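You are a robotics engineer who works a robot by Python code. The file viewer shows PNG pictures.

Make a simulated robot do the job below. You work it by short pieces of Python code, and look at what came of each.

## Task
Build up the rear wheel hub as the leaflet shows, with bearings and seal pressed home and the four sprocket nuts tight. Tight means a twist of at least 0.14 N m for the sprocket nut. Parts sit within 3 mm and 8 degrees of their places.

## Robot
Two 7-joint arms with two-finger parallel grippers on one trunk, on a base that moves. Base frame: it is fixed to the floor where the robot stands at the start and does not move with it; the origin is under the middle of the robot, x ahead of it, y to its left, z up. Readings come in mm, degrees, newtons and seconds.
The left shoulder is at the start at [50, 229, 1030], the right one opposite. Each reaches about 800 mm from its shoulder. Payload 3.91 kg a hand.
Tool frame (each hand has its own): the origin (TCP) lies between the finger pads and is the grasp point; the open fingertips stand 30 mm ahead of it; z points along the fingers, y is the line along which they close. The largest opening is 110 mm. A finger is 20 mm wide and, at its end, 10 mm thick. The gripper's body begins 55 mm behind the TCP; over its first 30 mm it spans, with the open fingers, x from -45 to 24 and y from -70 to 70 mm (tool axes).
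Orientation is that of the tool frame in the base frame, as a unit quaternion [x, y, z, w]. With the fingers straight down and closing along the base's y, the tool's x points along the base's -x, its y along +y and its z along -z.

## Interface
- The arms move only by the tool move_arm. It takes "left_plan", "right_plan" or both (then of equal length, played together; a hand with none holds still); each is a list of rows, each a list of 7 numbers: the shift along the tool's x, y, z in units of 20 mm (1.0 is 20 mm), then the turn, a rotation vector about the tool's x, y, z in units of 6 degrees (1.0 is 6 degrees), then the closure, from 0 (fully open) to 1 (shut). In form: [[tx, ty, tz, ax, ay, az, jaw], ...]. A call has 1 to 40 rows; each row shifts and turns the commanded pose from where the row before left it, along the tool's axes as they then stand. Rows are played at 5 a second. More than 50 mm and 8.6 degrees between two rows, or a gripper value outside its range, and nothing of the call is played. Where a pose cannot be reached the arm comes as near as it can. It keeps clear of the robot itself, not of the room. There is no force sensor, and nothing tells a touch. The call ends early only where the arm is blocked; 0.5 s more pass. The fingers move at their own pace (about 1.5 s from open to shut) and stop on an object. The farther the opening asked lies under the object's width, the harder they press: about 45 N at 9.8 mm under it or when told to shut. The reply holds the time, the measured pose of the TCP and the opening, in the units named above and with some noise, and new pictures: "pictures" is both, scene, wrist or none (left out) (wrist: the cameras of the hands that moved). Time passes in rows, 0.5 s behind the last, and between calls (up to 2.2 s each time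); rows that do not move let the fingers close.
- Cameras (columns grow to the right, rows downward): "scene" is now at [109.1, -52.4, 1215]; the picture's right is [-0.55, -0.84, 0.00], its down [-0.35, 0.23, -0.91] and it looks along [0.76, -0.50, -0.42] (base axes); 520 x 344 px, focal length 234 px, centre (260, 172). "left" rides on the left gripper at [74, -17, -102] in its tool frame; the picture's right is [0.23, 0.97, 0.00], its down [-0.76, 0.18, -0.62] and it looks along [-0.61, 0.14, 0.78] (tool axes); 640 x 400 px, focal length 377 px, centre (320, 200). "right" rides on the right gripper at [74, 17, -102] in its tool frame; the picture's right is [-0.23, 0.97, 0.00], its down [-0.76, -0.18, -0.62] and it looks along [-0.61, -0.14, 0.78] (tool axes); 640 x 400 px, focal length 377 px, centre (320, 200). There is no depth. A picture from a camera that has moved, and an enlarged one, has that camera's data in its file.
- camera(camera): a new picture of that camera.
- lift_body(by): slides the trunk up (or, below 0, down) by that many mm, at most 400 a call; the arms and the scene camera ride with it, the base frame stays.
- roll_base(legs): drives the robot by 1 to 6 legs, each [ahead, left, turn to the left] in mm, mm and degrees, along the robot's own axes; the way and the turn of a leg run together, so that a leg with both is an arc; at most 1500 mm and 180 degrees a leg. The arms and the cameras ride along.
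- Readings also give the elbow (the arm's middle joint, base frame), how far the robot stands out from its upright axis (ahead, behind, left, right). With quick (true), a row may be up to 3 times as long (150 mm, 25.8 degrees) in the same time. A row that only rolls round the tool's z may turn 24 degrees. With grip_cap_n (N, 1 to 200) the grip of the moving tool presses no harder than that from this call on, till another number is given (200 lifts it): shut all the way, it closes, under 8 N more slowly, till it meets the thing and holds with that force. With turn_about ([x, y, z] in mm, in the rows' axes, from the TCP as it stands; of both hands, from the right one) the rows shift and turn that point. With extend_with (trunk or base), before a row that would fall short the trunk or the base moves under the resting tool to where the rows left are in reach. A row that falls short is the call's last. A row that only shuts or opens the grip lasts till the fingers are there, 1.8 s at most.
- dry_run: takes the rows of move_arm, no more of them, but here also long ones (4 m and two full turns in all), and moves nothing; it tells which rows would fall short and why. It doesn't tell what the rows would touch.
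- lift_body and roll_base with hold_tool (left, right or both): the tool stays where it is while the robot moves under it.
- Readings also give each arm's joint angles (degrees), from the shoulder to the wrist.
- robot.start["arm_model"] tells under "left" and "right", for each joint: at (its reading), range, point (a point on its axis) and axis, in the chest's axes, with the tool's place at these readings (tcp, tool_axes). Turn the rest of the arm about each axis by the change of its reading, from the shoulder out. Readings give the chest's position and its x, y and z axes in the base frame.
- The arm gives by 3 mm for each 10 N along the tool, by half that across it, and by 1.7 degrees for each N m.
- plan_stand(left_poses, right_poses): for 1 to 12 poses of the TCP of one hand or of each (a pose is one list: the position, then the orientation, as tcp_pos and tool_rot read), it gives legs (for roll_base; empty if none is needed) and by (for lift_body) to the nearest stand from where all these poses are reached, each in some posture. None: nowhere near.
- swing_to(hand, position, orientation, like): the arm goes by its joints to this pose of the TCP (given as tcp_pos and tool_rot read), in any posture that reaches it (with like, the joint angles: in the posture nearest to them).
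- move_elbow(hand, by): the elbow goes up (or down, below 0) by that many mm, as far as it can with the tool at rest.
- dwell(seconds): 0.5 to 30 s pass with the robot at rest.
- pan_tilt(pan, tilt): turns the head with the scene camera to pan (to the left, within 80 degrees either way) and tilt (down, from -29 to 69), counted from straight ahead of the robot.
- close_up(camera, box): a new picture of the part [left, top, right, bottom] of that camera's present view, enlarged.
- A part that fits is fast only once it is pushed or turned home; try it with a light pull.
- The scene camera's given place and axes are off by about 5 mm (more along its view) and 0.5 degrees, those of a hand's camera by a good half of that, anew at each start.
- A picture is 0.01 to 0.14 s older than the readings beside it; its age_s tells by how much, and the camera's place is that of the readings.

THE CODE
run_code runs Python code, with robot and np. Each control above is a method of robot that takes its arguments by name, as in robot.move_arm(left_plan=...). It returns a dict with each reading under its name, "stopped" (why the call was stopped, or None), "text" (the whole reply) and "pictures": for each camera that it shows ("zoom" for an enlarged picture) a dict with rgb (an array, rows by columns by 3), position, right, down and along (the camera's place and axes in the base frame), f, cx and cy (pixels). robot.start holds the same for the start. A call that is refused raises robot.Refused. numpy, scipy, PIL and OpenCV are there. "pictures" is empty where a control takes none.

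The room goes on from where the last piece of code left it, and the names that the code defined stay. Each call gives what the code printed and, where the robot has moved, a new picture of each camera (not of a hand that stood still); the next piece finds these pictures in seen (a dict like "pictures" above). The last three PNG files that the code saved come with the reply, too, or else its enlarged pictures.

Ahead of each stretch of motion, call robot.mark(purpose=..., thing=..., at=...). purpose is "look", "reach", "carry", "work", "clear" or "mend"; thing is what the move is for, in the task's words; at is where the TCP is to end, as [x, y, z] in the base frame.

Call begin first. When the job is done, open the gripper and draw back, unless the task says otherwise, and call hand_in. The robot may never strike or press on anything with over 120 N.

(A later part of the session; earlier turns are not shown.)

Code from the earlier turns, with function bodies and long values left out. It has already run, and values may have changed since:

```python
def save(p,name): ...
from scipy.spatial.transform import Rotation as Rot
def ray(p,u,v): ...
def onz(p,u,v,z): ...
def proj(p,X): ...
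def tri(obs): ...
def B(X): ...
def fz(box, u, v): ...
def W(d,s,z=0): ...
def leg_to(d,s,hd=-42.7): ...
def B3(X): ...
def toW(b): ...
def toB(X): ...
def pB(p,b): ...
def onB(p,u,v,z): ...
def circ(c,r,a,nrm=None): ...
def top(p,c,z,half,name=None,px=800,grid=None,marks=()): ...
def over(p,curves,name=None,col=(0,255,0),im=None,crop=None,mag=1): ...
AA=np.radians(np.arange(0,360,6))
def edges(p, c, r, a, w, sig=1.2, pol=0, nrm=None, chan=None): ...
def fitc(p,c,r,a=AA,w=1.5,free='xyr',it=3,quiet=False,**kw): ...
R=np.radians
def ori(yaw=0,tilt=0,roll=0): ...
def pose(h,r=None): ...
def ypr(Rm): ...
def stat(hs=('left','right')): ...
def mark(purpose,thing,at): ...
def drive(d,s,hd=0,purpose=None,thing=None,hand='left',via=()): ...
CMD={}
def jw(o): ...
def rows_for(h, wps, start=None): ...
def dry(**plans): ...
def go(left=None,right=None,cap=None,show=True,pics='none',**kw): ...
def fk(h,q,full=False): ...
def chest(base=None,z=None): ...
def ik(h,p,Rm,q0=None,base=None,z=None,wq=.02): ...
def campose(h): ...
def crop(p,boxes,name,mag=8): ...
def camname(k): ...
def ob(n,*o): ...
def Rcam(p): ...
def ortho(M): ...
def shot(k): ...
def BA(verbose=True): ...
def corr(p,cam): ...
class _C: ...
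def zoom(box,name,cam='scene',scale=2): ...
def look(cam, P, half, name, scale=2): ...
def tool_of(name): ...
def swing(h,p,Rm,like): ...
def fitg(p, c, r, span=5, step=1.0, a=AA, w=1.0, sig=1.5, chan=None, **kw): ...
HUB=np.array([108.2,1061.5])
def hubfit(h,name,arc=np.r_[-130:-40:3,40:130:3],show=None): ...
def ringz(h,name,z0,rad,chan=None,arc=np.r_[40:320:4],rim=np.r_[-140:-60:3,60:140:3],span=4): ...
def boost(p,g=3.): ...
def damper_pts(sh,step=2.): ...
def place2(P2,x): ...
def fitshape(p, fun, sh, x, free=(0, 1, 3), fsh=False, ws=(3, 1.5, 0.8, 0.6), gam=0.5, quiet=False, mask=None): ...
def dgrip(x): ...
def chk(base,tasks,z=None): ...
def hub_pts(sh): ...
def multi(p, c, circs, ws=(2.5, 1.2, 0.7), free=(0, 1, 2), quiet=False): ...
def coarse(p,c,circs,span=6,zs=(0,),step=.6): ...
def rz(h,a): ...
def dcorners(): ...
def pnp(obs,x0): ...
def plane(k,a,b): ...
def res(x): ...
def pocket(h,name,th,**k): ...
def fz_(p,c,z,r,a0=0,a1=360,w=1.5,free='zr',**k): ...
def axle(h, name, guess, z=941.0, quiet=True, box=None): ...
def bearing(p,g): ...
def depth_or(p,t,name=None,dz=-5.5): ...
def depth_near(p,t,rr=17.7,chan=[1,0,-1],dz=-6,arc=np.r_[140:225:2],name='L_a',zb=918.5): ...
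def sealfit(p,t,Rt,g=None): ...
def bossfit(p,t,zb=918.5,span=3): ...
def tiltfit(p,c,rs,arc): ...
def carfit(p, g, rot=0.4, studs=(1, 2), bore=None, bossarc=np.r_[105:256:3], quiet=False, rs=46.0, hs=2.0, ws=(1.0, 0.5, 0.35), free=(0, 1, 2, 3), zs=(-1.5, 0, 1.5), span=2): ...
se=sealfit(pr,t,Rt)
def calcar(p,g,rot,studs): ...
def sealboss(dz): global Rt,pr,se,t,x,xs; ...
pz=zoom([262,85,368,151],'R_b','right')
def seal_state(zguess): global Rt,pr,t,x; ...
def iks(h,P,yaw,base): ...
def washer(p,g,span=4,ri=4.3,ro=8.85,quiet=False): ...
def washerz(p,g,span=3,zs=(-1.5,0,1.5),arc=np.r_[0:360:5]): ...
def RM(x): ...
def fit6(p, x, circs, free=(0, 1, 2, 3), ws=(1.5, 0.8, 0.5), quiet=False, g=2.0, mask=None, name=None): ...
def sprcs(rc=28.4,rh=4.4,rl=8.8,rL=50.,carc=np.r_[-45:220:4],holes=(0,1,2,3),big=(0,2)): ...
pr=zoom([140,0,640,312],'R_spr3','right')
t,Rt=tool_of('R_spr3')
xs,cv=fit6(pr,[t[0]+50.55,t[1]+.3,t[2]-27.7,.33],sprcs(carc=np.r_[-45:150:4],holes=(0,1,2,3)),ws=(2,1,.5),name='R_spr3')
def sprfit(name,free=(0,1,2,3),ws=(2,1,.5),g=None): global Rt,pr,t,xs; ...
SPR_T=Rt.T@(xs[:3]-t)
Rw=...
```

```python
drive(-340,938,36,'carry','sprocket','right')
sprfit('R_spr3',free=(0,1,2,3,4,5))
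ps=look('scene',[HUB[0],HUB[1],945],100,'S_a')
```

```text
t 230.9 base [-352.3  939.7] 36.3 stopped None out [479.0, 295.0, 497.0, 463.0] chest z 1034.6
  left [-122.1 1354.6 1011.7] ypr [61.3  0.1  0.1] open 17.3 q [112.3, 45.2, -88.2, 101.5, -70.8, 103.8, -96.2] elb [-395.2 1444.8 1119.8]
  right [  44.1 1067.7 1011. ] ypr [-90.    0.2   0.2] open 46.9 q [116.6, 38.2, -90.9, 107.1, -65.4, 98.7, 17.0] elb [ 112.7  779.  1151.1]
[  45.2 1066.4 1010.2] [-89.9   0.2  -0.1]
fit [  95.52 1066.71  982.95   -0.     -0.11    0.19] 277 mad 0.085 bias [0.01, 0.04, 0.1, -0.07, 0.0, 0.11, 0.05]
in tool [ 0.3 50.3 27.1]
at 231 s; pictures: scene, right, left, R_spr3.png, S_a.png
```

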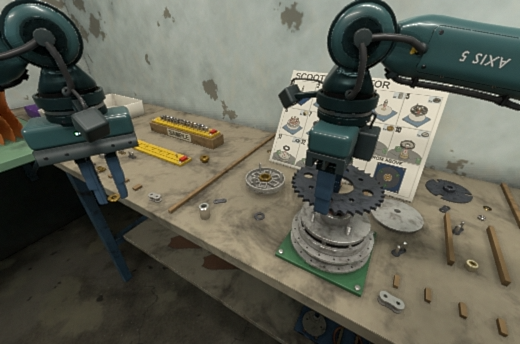

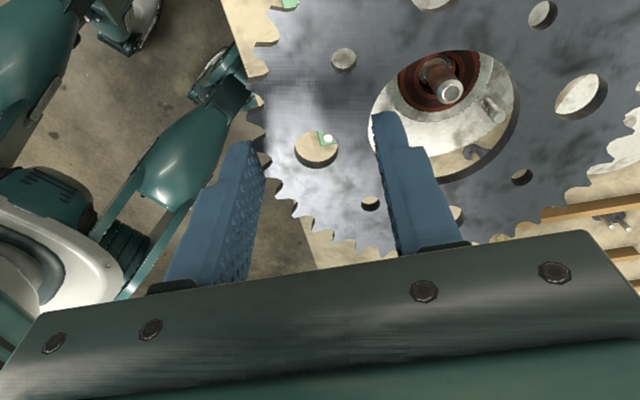

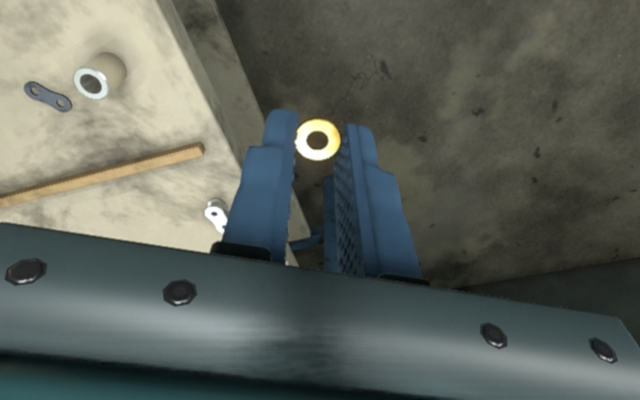

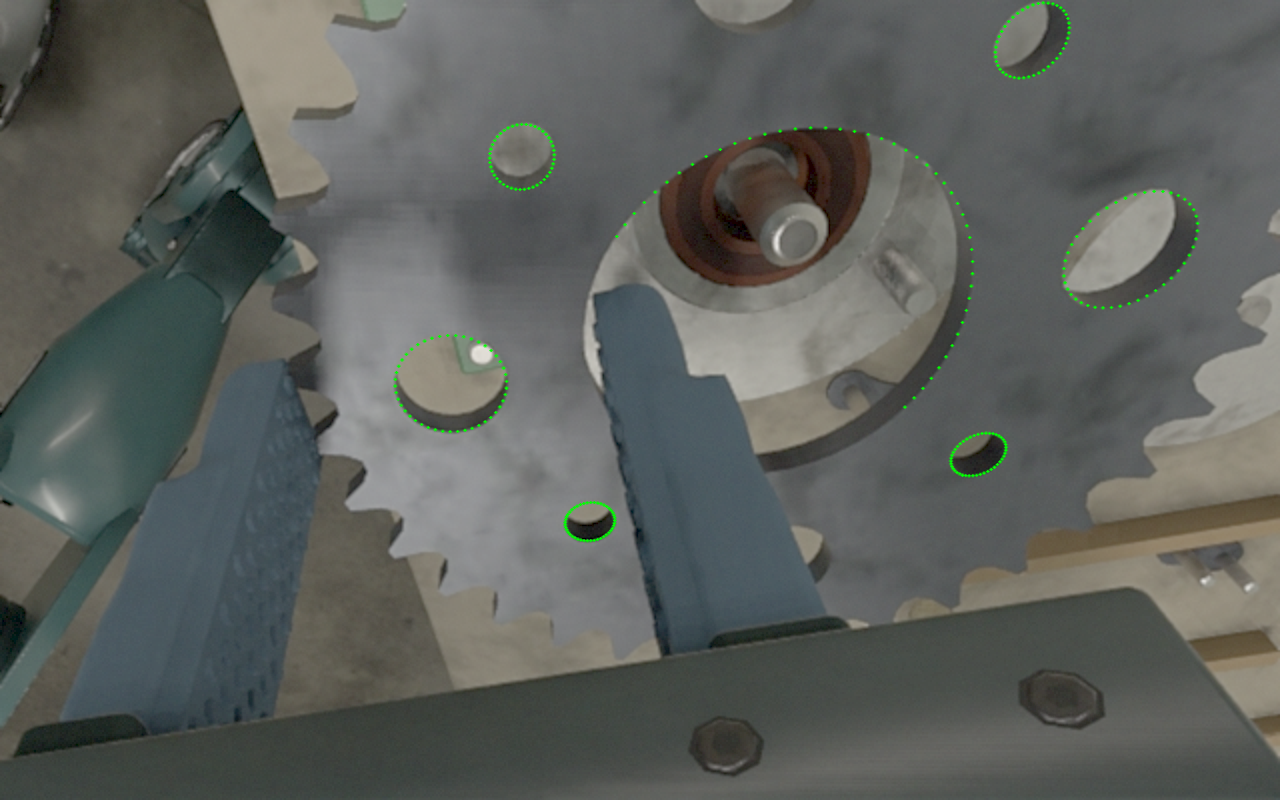

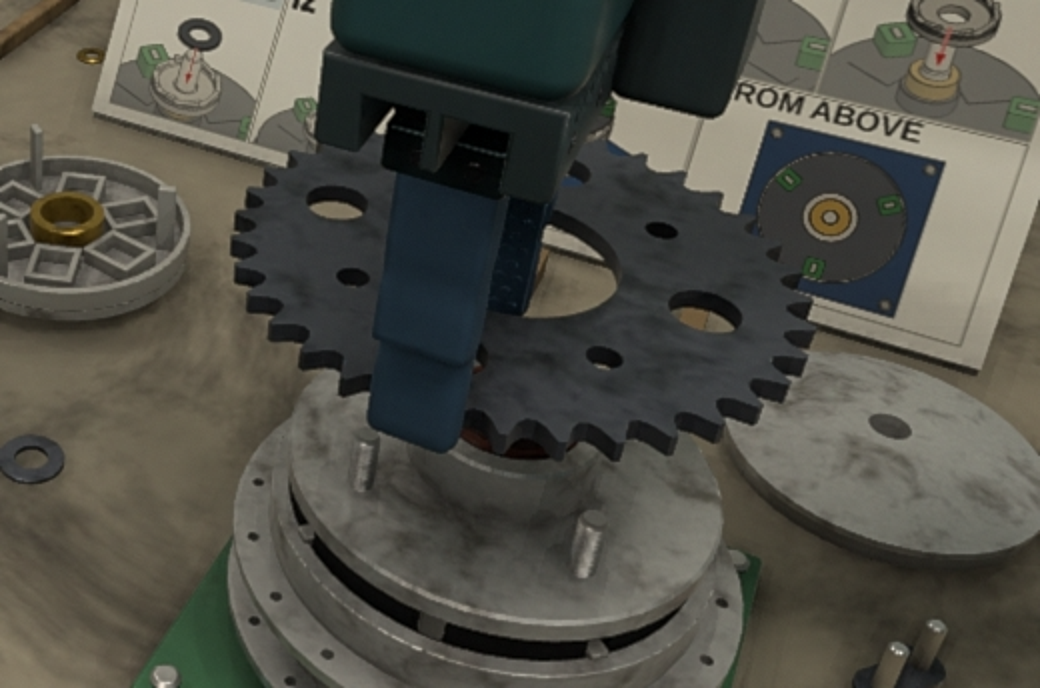

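```python
a0=onB(pr,797,236,943.3); print(a0); dd=a0-xs[:3]
go(right=[dict(d=[dd[0],dd[1],-25],R=rz('right',.25),n=2),dict(d=[0,0,-28],n=2),dict(n=1)])
sprfit('R_spr3',free=(0,1,2,3,4,5))
```

```text
[ 109.4 1060.2  943.3]
Traceback (most recent call last):
  File "code162", line 3, in <module>
    go(right=[dict(d=[dd[0],dd[1],-25],R=rz('right',.25),n=2),dict(d=[0,0,-28],n=2),dict(n=1)])
                                         ~~^^^^^^^^^^^^^
  File "code57", line 2, in rz
    def rz(h,a): return Rot.from_euler('z',a,degrees=True).as_matrix()@CMD[h][1]
                                                                       ~~~^^^
KeyError: 'right'
at 231 s; pictures: none, as the robot has not moved
```

```python
def rz(h,a): return Rot.from_euler('z',a,degrees=True).as_matrix()@(CMD.get(h) or pose(h))[1]
go(right=[dict(d=[dd[0],dd[1],-25],R=rz('right',.25),n=2),dict(d=[0,0,-28],n=2),dict(n=1)])
sprfit('R_spr3',free=(0,1,2,3,4,5))
```

```text
t 232.2 base [-352.3  939.9] 36.3 stopped None out [484.0, 295.0, 497.0, 481.0] chest z 1034.6
  right [  57.5 1059.4  956.8] ypr [-90.    0.2   0.2] open 46.9 q [111.0, 41.8, -93.8, 111.2, -71.8, 94.0, 16.0] elb [ 122.7  766.8 1120.6]
   reading - aim [-0.4 -1.9 -1.2]
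[  58.5 1058.2  957.5] [-89.9   0.   -0. ]
fit [ 108.88 1058.61  930.29    0.03   -0.23    0.02] 279 mad 0.060 bias [0.01, 0.02, 0.02, -0.07, -0.02, 0.06, 0.03]
in tool [ 0.3 50.4 27.2]
at 232 s; pictures: scene, right, R_spr3.png
```

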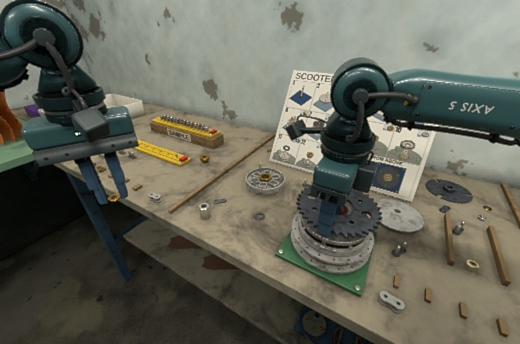

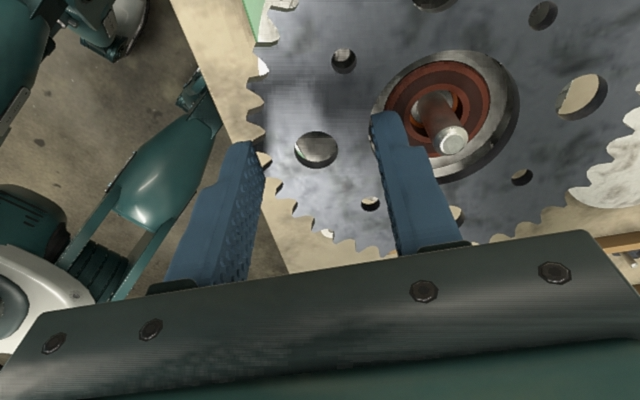

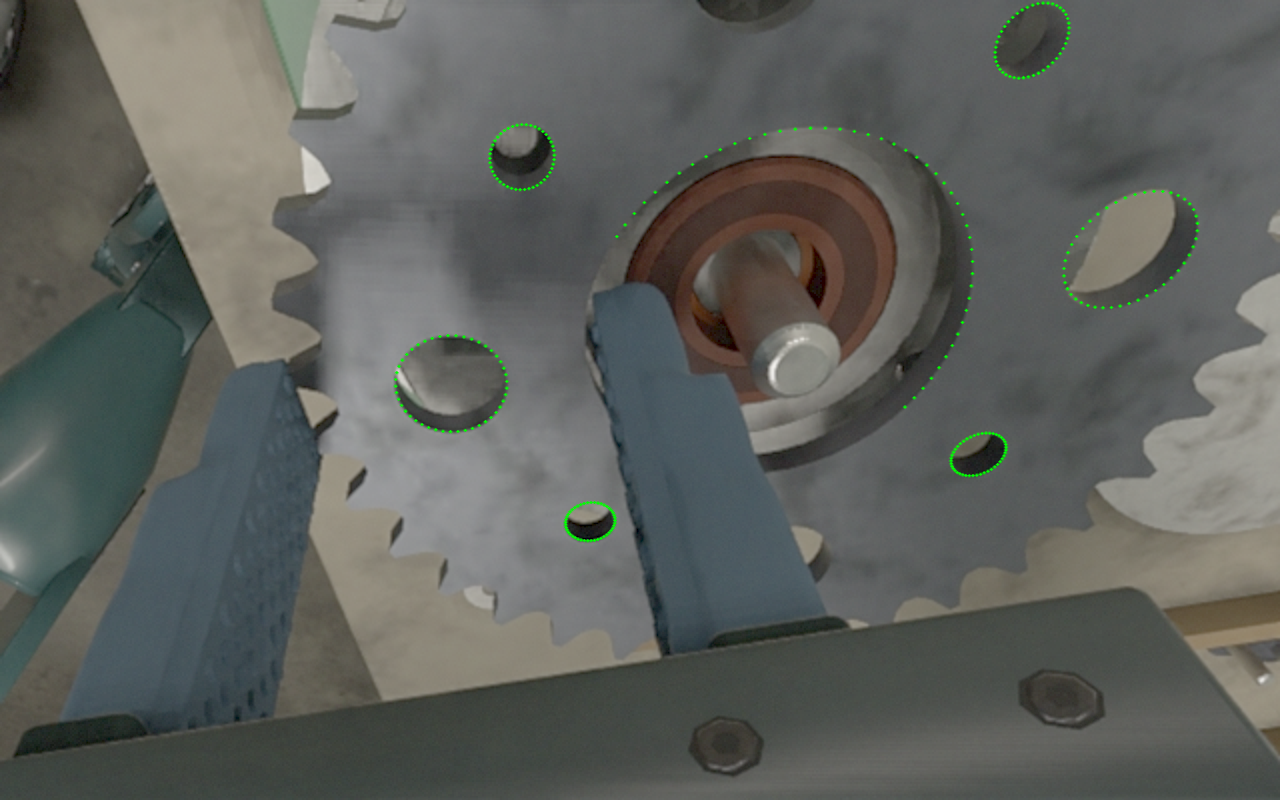

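```python
def sprcheck(gap=4.):
    global pz,se,st1
    pz=zoom([320,0,600,175],'R_b','right'); tz,Rz_=tool_of('R_b')
    x2,cv=fit6(pz,[*(tz+Rz_@SPR_T),xs[3],xs[4],xs[5]],sprcs(rh=4.35,carc=np.r_[-45:140:4],holes=(0,1,3),big=()),free=(0,1,2,3),ws=(1,.5))
    arc=np.r_[-20:165:3]; cs=[(12.95,0,arc,None),(18.0,0,arc,None)]
    se=multi(pz,coarse(pz,x2[:3]-[0,0,6+gap],cs,span=3,zs=(-3,-1.5,0,1.5,3),step=.3),cs,ws=(.6,.3))
    print('seal - sprocket',se-x2[:3])
    hc=x2[:3]+RM(x2)@[-32.53,32.53,0]
    q=dict(pz); q['rgb']=255*(np.asarray(pz['rgb'])/255.)**.5
    st1,r1=fitg(q,[hc[0],hc[1],se[2]-.3],3,span=2.5,step=.3,a=R(np.r_[170:370:5]),free='xy',w=.5); print('stud135 - hole',st1-hc)
    sc=[circ([se[0]+46*np.cos(R(45.25+90*k)),se[1]+46*np.sin(R(45.25+90*k)),se[2]-.3],3,AA[::3]) for k in range(4)]
    over(q,cv+[circ(se,12.95,AA),circ(se,18,AA),circ(st1,3,AA[::2])]+sc[:1]+sc[2:],'R_b')
sprcheck()
```

```text
fit [ 108.84 1058.65  930.39    0.04   -0.23    0.02] 144 mad 0.065 bias [0.02, 0.08, 0.06, -0.0]
multi [ 108.57 1059.29  922.34] 123 mad 0.03
seal - sprocket [-0.3  0.6 -8.1]
circle [  75.91 1091.68  922.04] dia 6.00 n 36 mad 0.03
stud135 - hole [-0.4  0.5 -8.2]
at 232 s; pictures: R_b.png
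```

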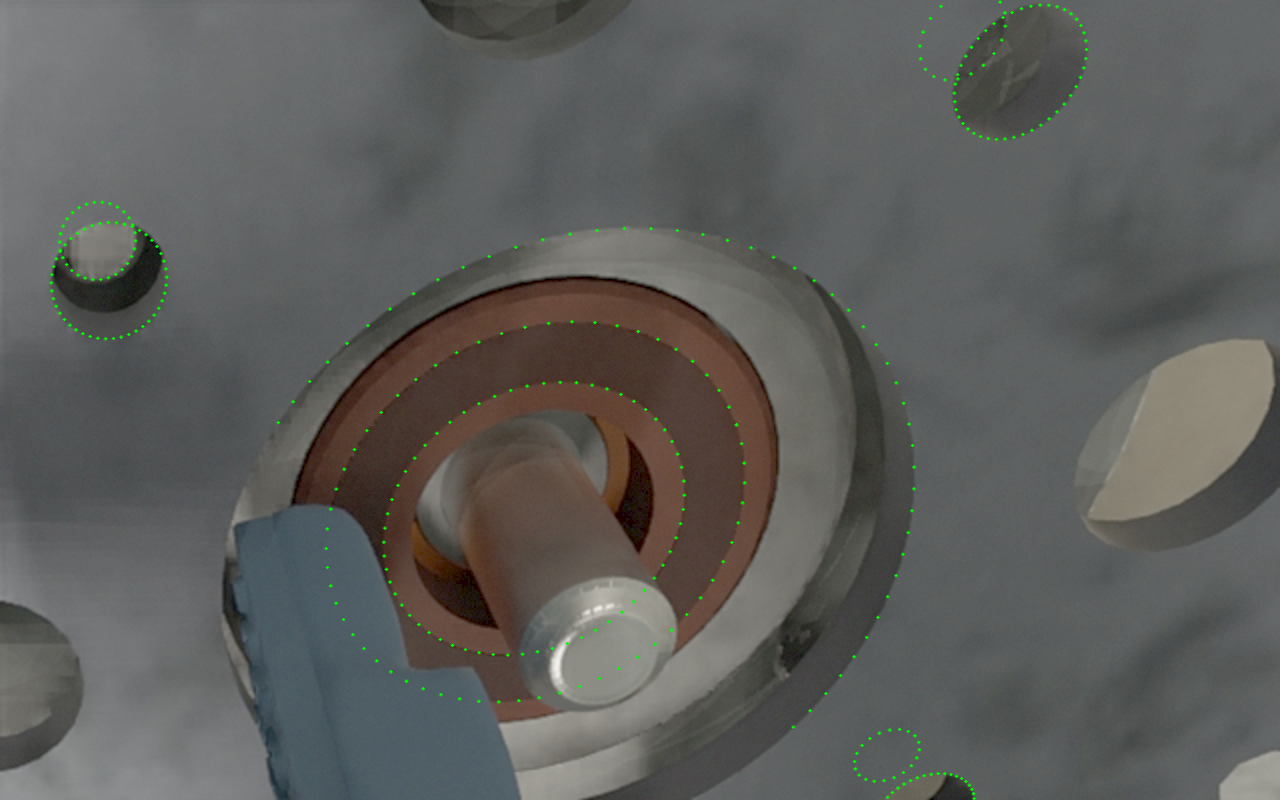

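```python
go(right=[dict(d=[-.3,.5,-.6],R=rz('right',.15),n=1),dict(d=[0,0,-4.2],n=2)])
sprfit('R_spr3',free=(0,1,2,3,4,5)); sprcheck(gap=-2)
```

```text
t 233.1 base [-352.3  939.9] 36.3 stopped None out [484.0, 295.0, 497.0, 479.0] chest z 1034.6
  right [  56.5 1061.4  954.7] ypr [-89.7   0.4   0.4] open 46.9 q [110.7, 41.3, -94.0, 111.3, -72.4, 93.9, 16.2] elb [ 125.1  770.  1118.5]
   reading - aim [-1.2 -0.4  1.5]
[  58.3 1061.   954.1] [-89.5   0.3   0.3]
fit [ 108.76 1061.59  927.13    0.44   -0.6     0.25] 288 mad 0.062 bias [-0.03, 0.05, -0.03, -0.08, -0.03, 0.03, -0.01]
in tool [ 0.2 50.4 27.2]
fit [ 108.73 1061.62  927.24    0.43   -0.6     0.25] 137 mad 0.051 bias [0.01, 0.05, 0.02, -0.0]
multi [ 109.22 1060.85  922.26] 122 mad 0.02
seal - sprocket [ 0.5 -0.8 -5. ]
circle [  76.53 1093.19  921.96] dia 6.00 n 37 mad 0.04
stud135 - hole [ 0.6 -0.7 -4.8]
at 233 s; pictures: scene, right, R_spr3.png, R_b.png
```

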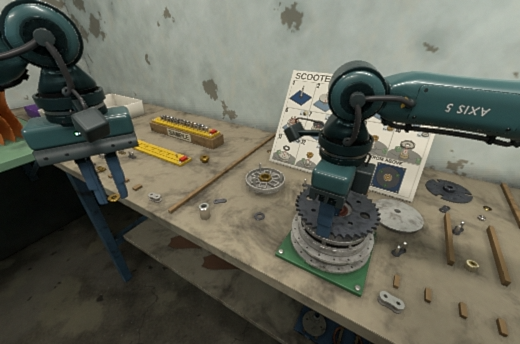

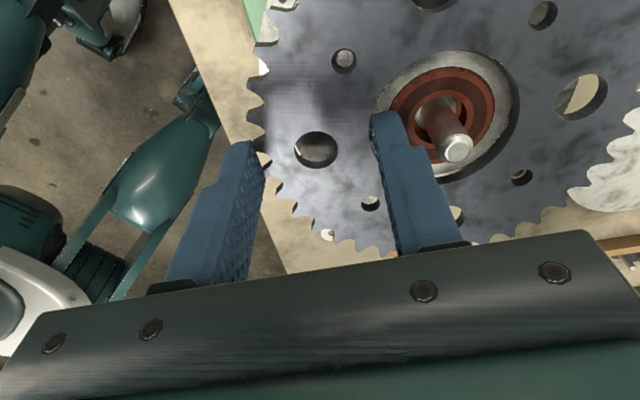

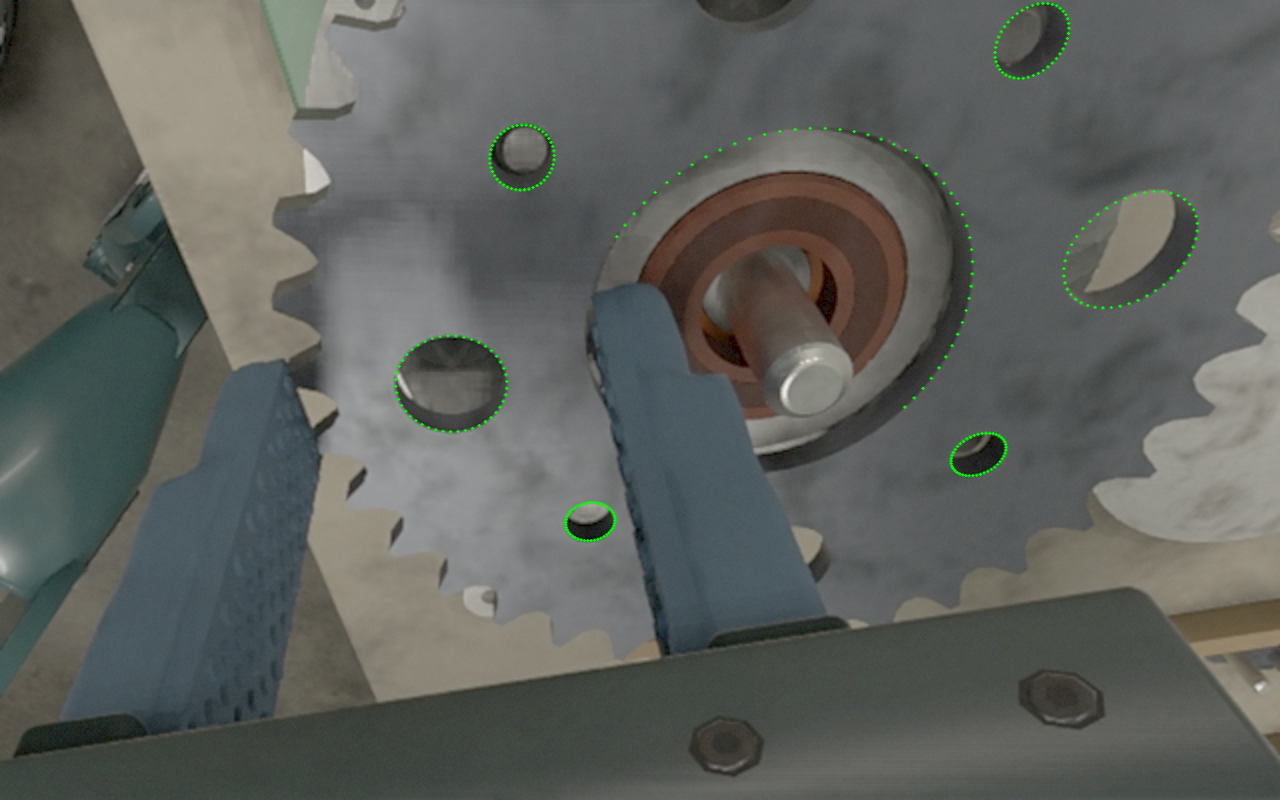

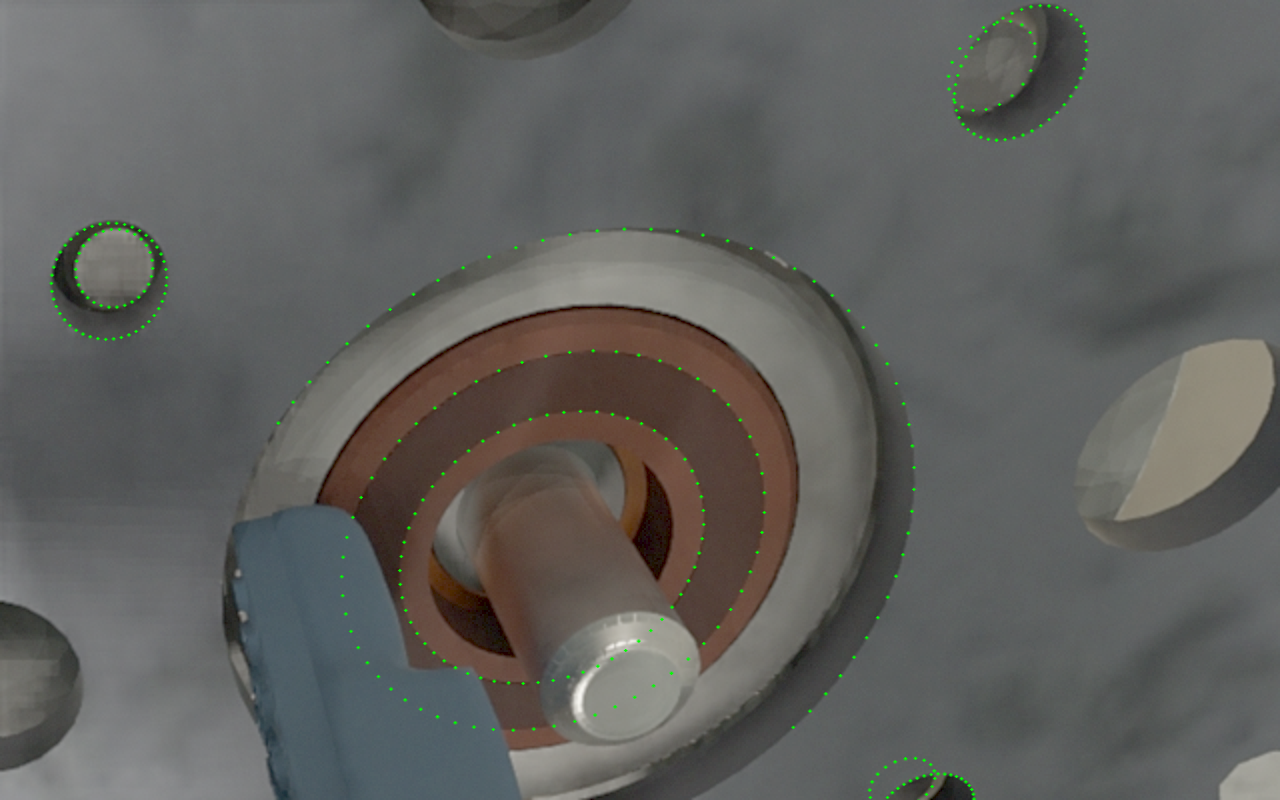

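```python
go(right=[dict(d=[.5,-.7,0],n=1),dict(d=[0,0,-.5],n=1)])
sprfit('R_spr3',free=(0,1,2,3,4,5)); sprcheck(gap=-2)
```

```text
t 233.6 base [-352.3  939.9] 36.3 stopped None out [484.0, 295.0, 497.0, 479.0] chest z 1034.6
  right [  56.6 1061.3  954.4] ypr [-89.5   0.4   0.3] open 46.9 q [110.6, 41.4, -94.0, 111.4, -72.3, 93.8, 16.0] elb [ 125.1  770.  1118.5]
   reading - aim [-1.6  0.2  1.7]
[  58.4 1060.9  953.8] [-89.4   0.3   0.2]
fit [ 108.83 1061.52  926.7     0.49   -0.46    0.25] 290 mad 0.060 bias [-0.03, 0.01, -0.05, -0.05, -0.02, 0.03, -0.02]
in tool [ 0.2 50.4 27.3]
fit [ 108.8  1061.54  926.81    0.48   -0.46    0.25] 142 mad 0.055 bias [0.0, 0.06, 0.02, -0.01]
multi [ 109.3  1060.82  922.34] 122 mad 0.03
seal - sprocket [ 0.5 -0.7 -4.5]
circle [  76.56 1093.13  922.04] dia 6.00 n 40 mad 0.03
stud135 - hole [ 0.6 -0.7 -4.4]
at 234 s; pictures: scene, R_spr3.png, R_b.png
```

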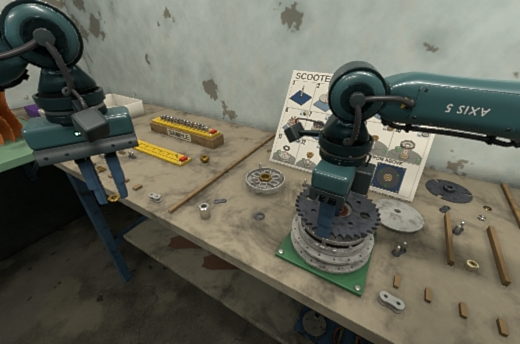

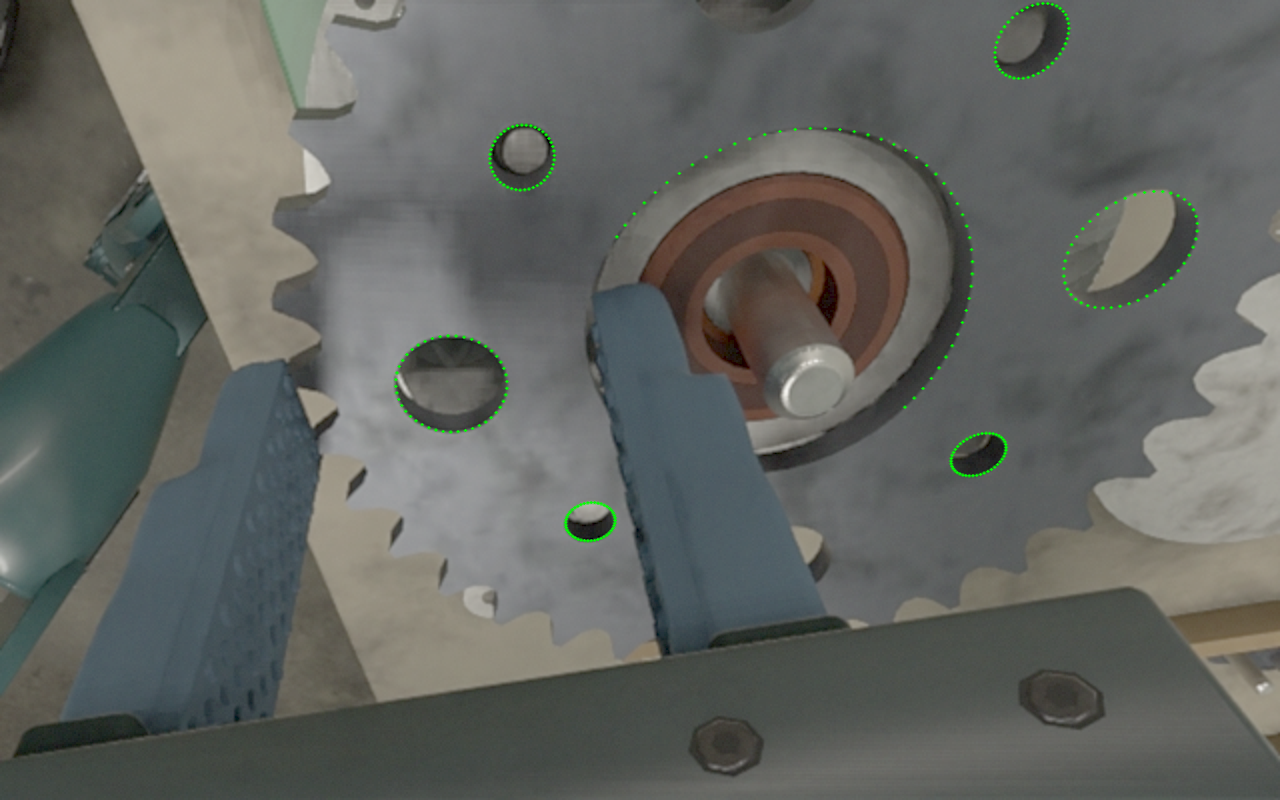

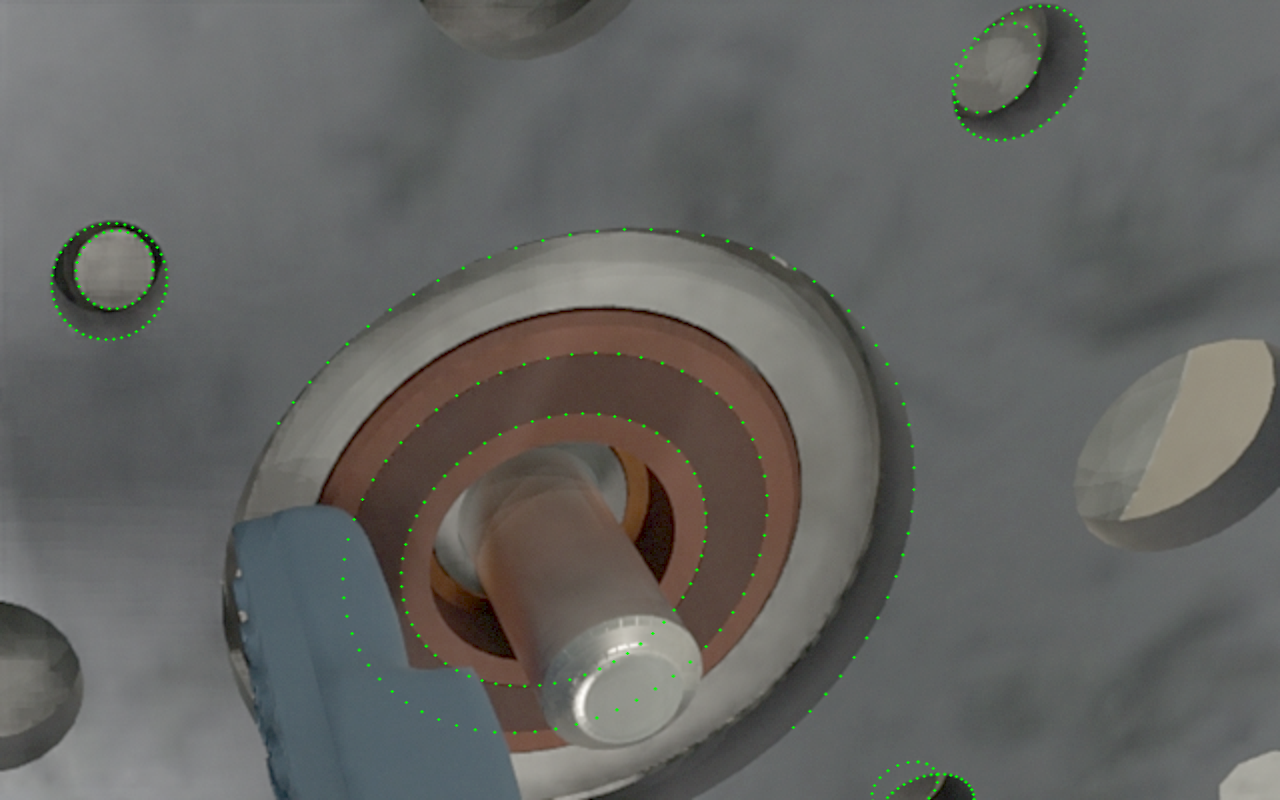

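```python
go(right=[dict(d=[0,0,1.8],n=1)])
sprfit('R_spr3',free=(0,1,2,3,4,5)); sprcheck(gap=-1.5)
```

```text
t 234.1 base [-352.3  939.9] 36.3 stopped None out [484.0, 295.0, 497.0, 480.0] chest z 1034.6
  right [  56.5 1060.5  954.8] ypr [-89.5   0.1   0.2] open 46.9 q [110.7, 41.6, -93.8, 111.4, -72.2, 93.7, 15.9] elb [ 121.1  768.1 1119.3]
   reading - aim [-1.7 -0.5  0.3]
[  58.2 1059.2  953.7] [-89.7   0.    0.1]
fit [ 108.56 1059.68  926.6     0.23   -0.35    0.03] 291 mad 0.061 bias [0.0, 0.03, -0.04, -0.04, -0.05, 0.03, -0.01]
in tool [ 0.2 50.4 27.2]
fit [ 108.52 1059.71  926.74    0.23   -0.35    0.03] 137 mad 0.051 bias [0.01, 0.05, 0.01, -0.01]
multi [ 109.13 1058.81  921.29] 121 mad 0.02
seal - sprocket [ 0.6 -0.9 -5.4]
circle [  76.52 1091.25  920.99] dia 6.00 n 40 mad 0.02
stud135 - hole [ 0.7 -0.9 -5.5]
at 234 s; pictures: scene, R_spr3.png, R_b.png
```

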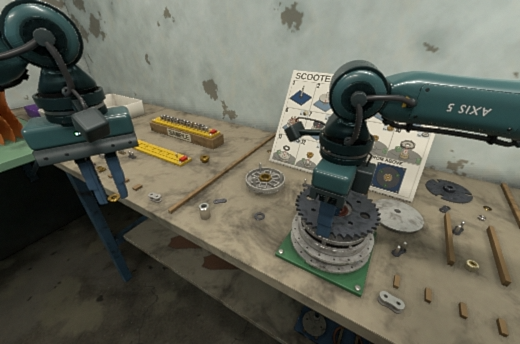

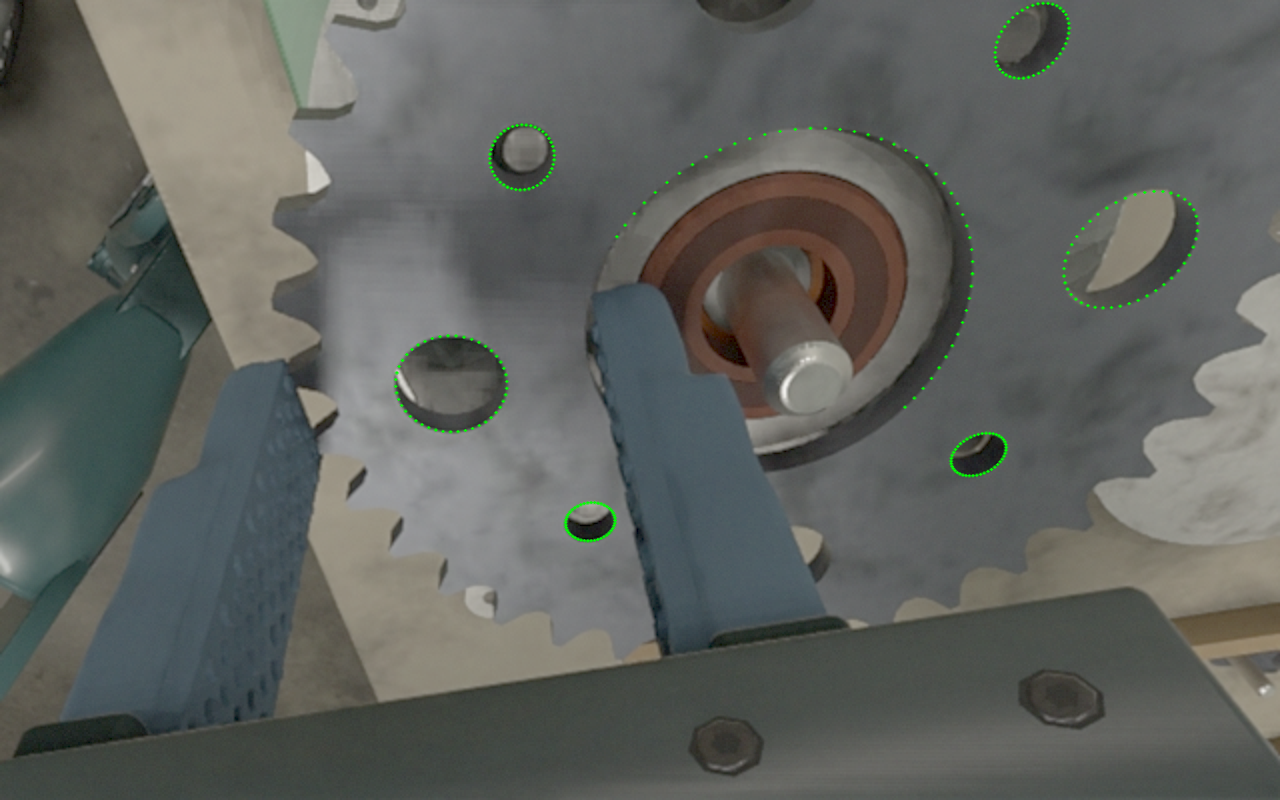

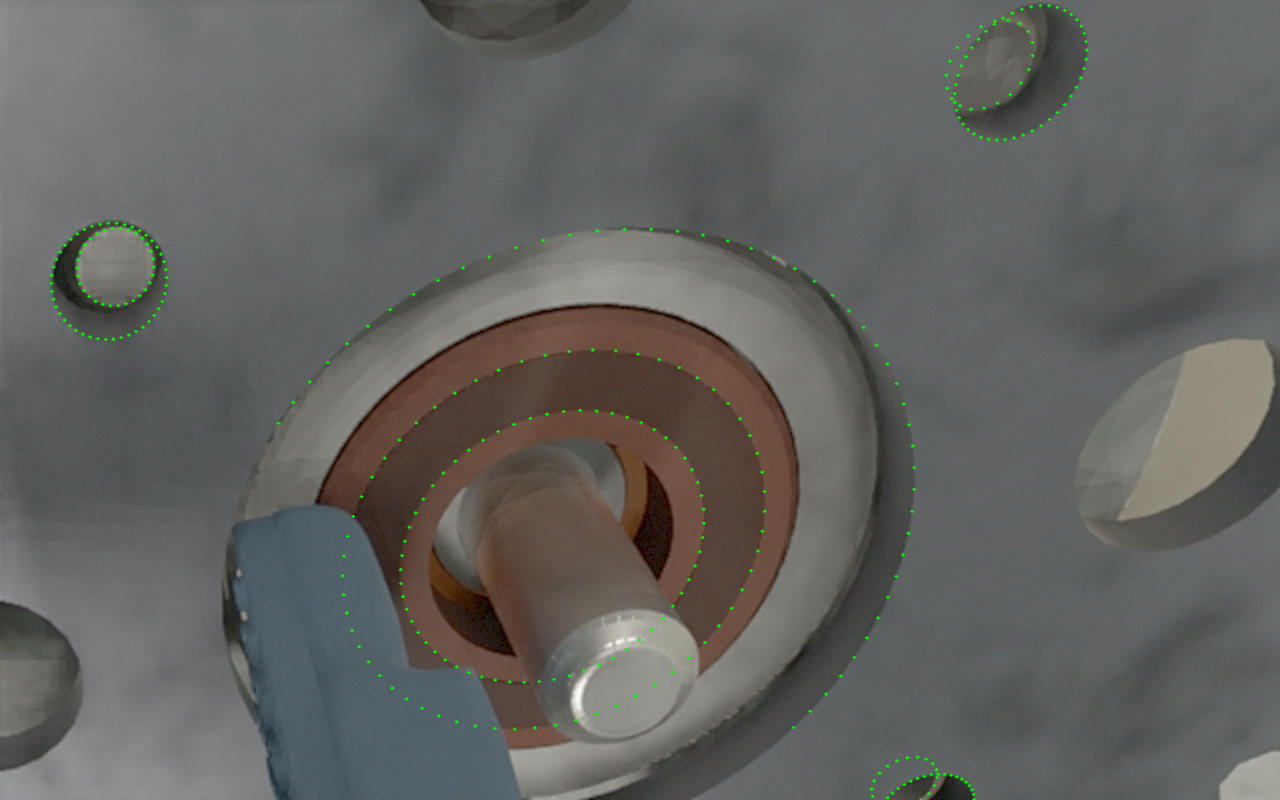

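```python
go(right=[dict(d=[.6,-.9,0],n=1),dict(d=[0,0,-2],n=2)])
sprfit('R_spr3',free=(0,1,2,3,4,5)); sprcheck(gap=-2)
```

```text
t 235.0 base [-352.3  939.9] 36.3 stopped None out [485.0, 295.0, 497.0, 481.0] chest z 1034.6
  right [  58.8 1059.7  954.8] ypr [-89.5  -0.1   0.2] open 46.9 q [110.6, 41.8, -93.9, 111.3, -72.3, 93.8, 15.5] elb [ 123.2  767.  1119.9]
   reading - aim [ 0.1 -0.4  2.3]
[  61.  1058.6  954.1] [-89.4  -0.    0. ]
fit [ 111.34 1059.42  926.88    0.52   -0.26   -0.08] 281 mad 0.066 bias [0.01, 0.01, 0.02, -0.07, -0.04, 0.07, -0.0]
in tool [ 0.3 50.3 27.2]
fit [ 111.31 1059.44  926.99    0.5    -0.26   -0.08] 142 mad 0.056 bias [0.01, 0.03, 0.08, -0.01]
multi [ 110.39 1059.44  921.52] 121 mad 0.03
seal - sprocket [-0.9 -0.  -5.5]
circle [  77.63 1091.74  921.22] dia 6.00 n 34 mad 0.02
stud135 - hole [-0.9  0.1 -5.7]
at 235 s; pictures: scene, R_spr3.png, R_b.png
```

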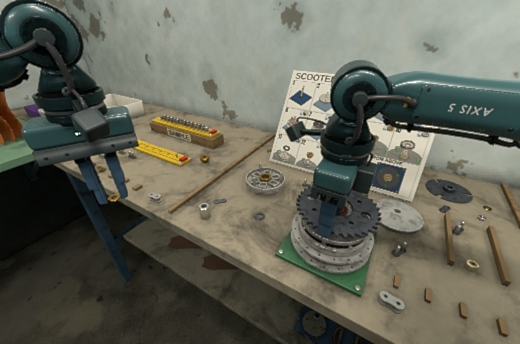

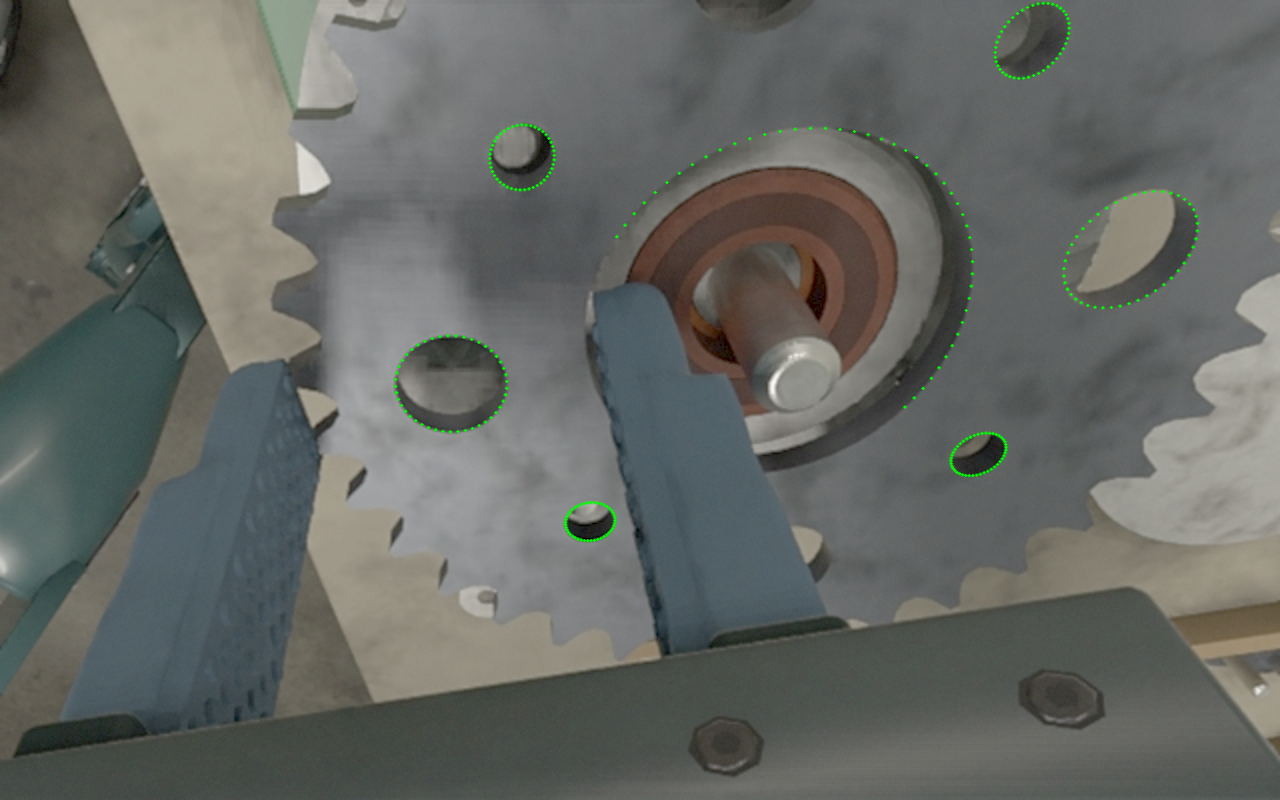

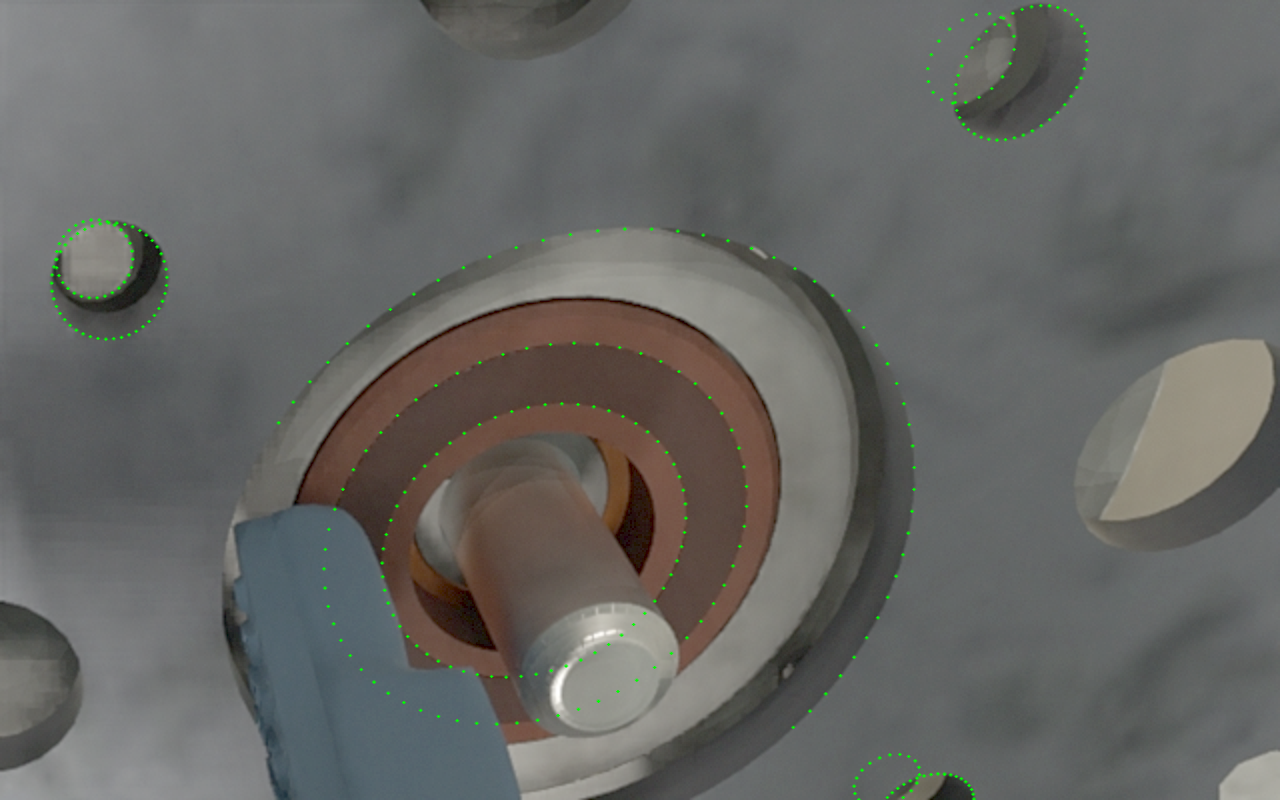

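```python
go(right=[dict(d=[-1.2,0,-.3],n=3)])
sprfit('R_spr3',free=(0,1,2,3,4,5)); sprcheck(gap=-2)
```

```text
t 236.0 base [-352.3  939.9] 36.3 stopped None out [484.0, 295.0, 497.0, 481.0] chest z 1034.6
  right [  57.8 1060.5  953.2] ypr [-89.5  -0.1   0.2] open 46.9 q [110.4, 41.9, -93.9, 111.6, -72.5, 93.6, 15.7] elb [ 121.1  765.3 1117.9]
   reading - aim [0.2 0.4 1. ]
[  60.1 1058.3  951.8] [-89.4  -0.1  -0. ]
fit [ 110.46 1059.07  924.56    0.46   -0.22   -0.15] 281 mad 0.060 bias [-0.04, -0.01, -0.03, -0.04, -0.03, 0.03, -0.02]
in tool [ 0.2 50.4 27.2]
fit [ 110.48 1059.04  924.6     0.48   -0.22   -0.15] 143 mad 0.045 bias [0.01, 0.02, 0.02, -0.03]
multi [ 110.   1058.93  920.67] 121 mad 0.03
seal - sprocket [-0.5 -0.1 -3.9]
circle [  77.18 1091.21  920.37] dia 6.00 n 40 mad 0.03
stud135 - hole [-0.5 -0.1 -4.2]
at 236 s; pictures: scene, R_spr3.png, R_b.png
```

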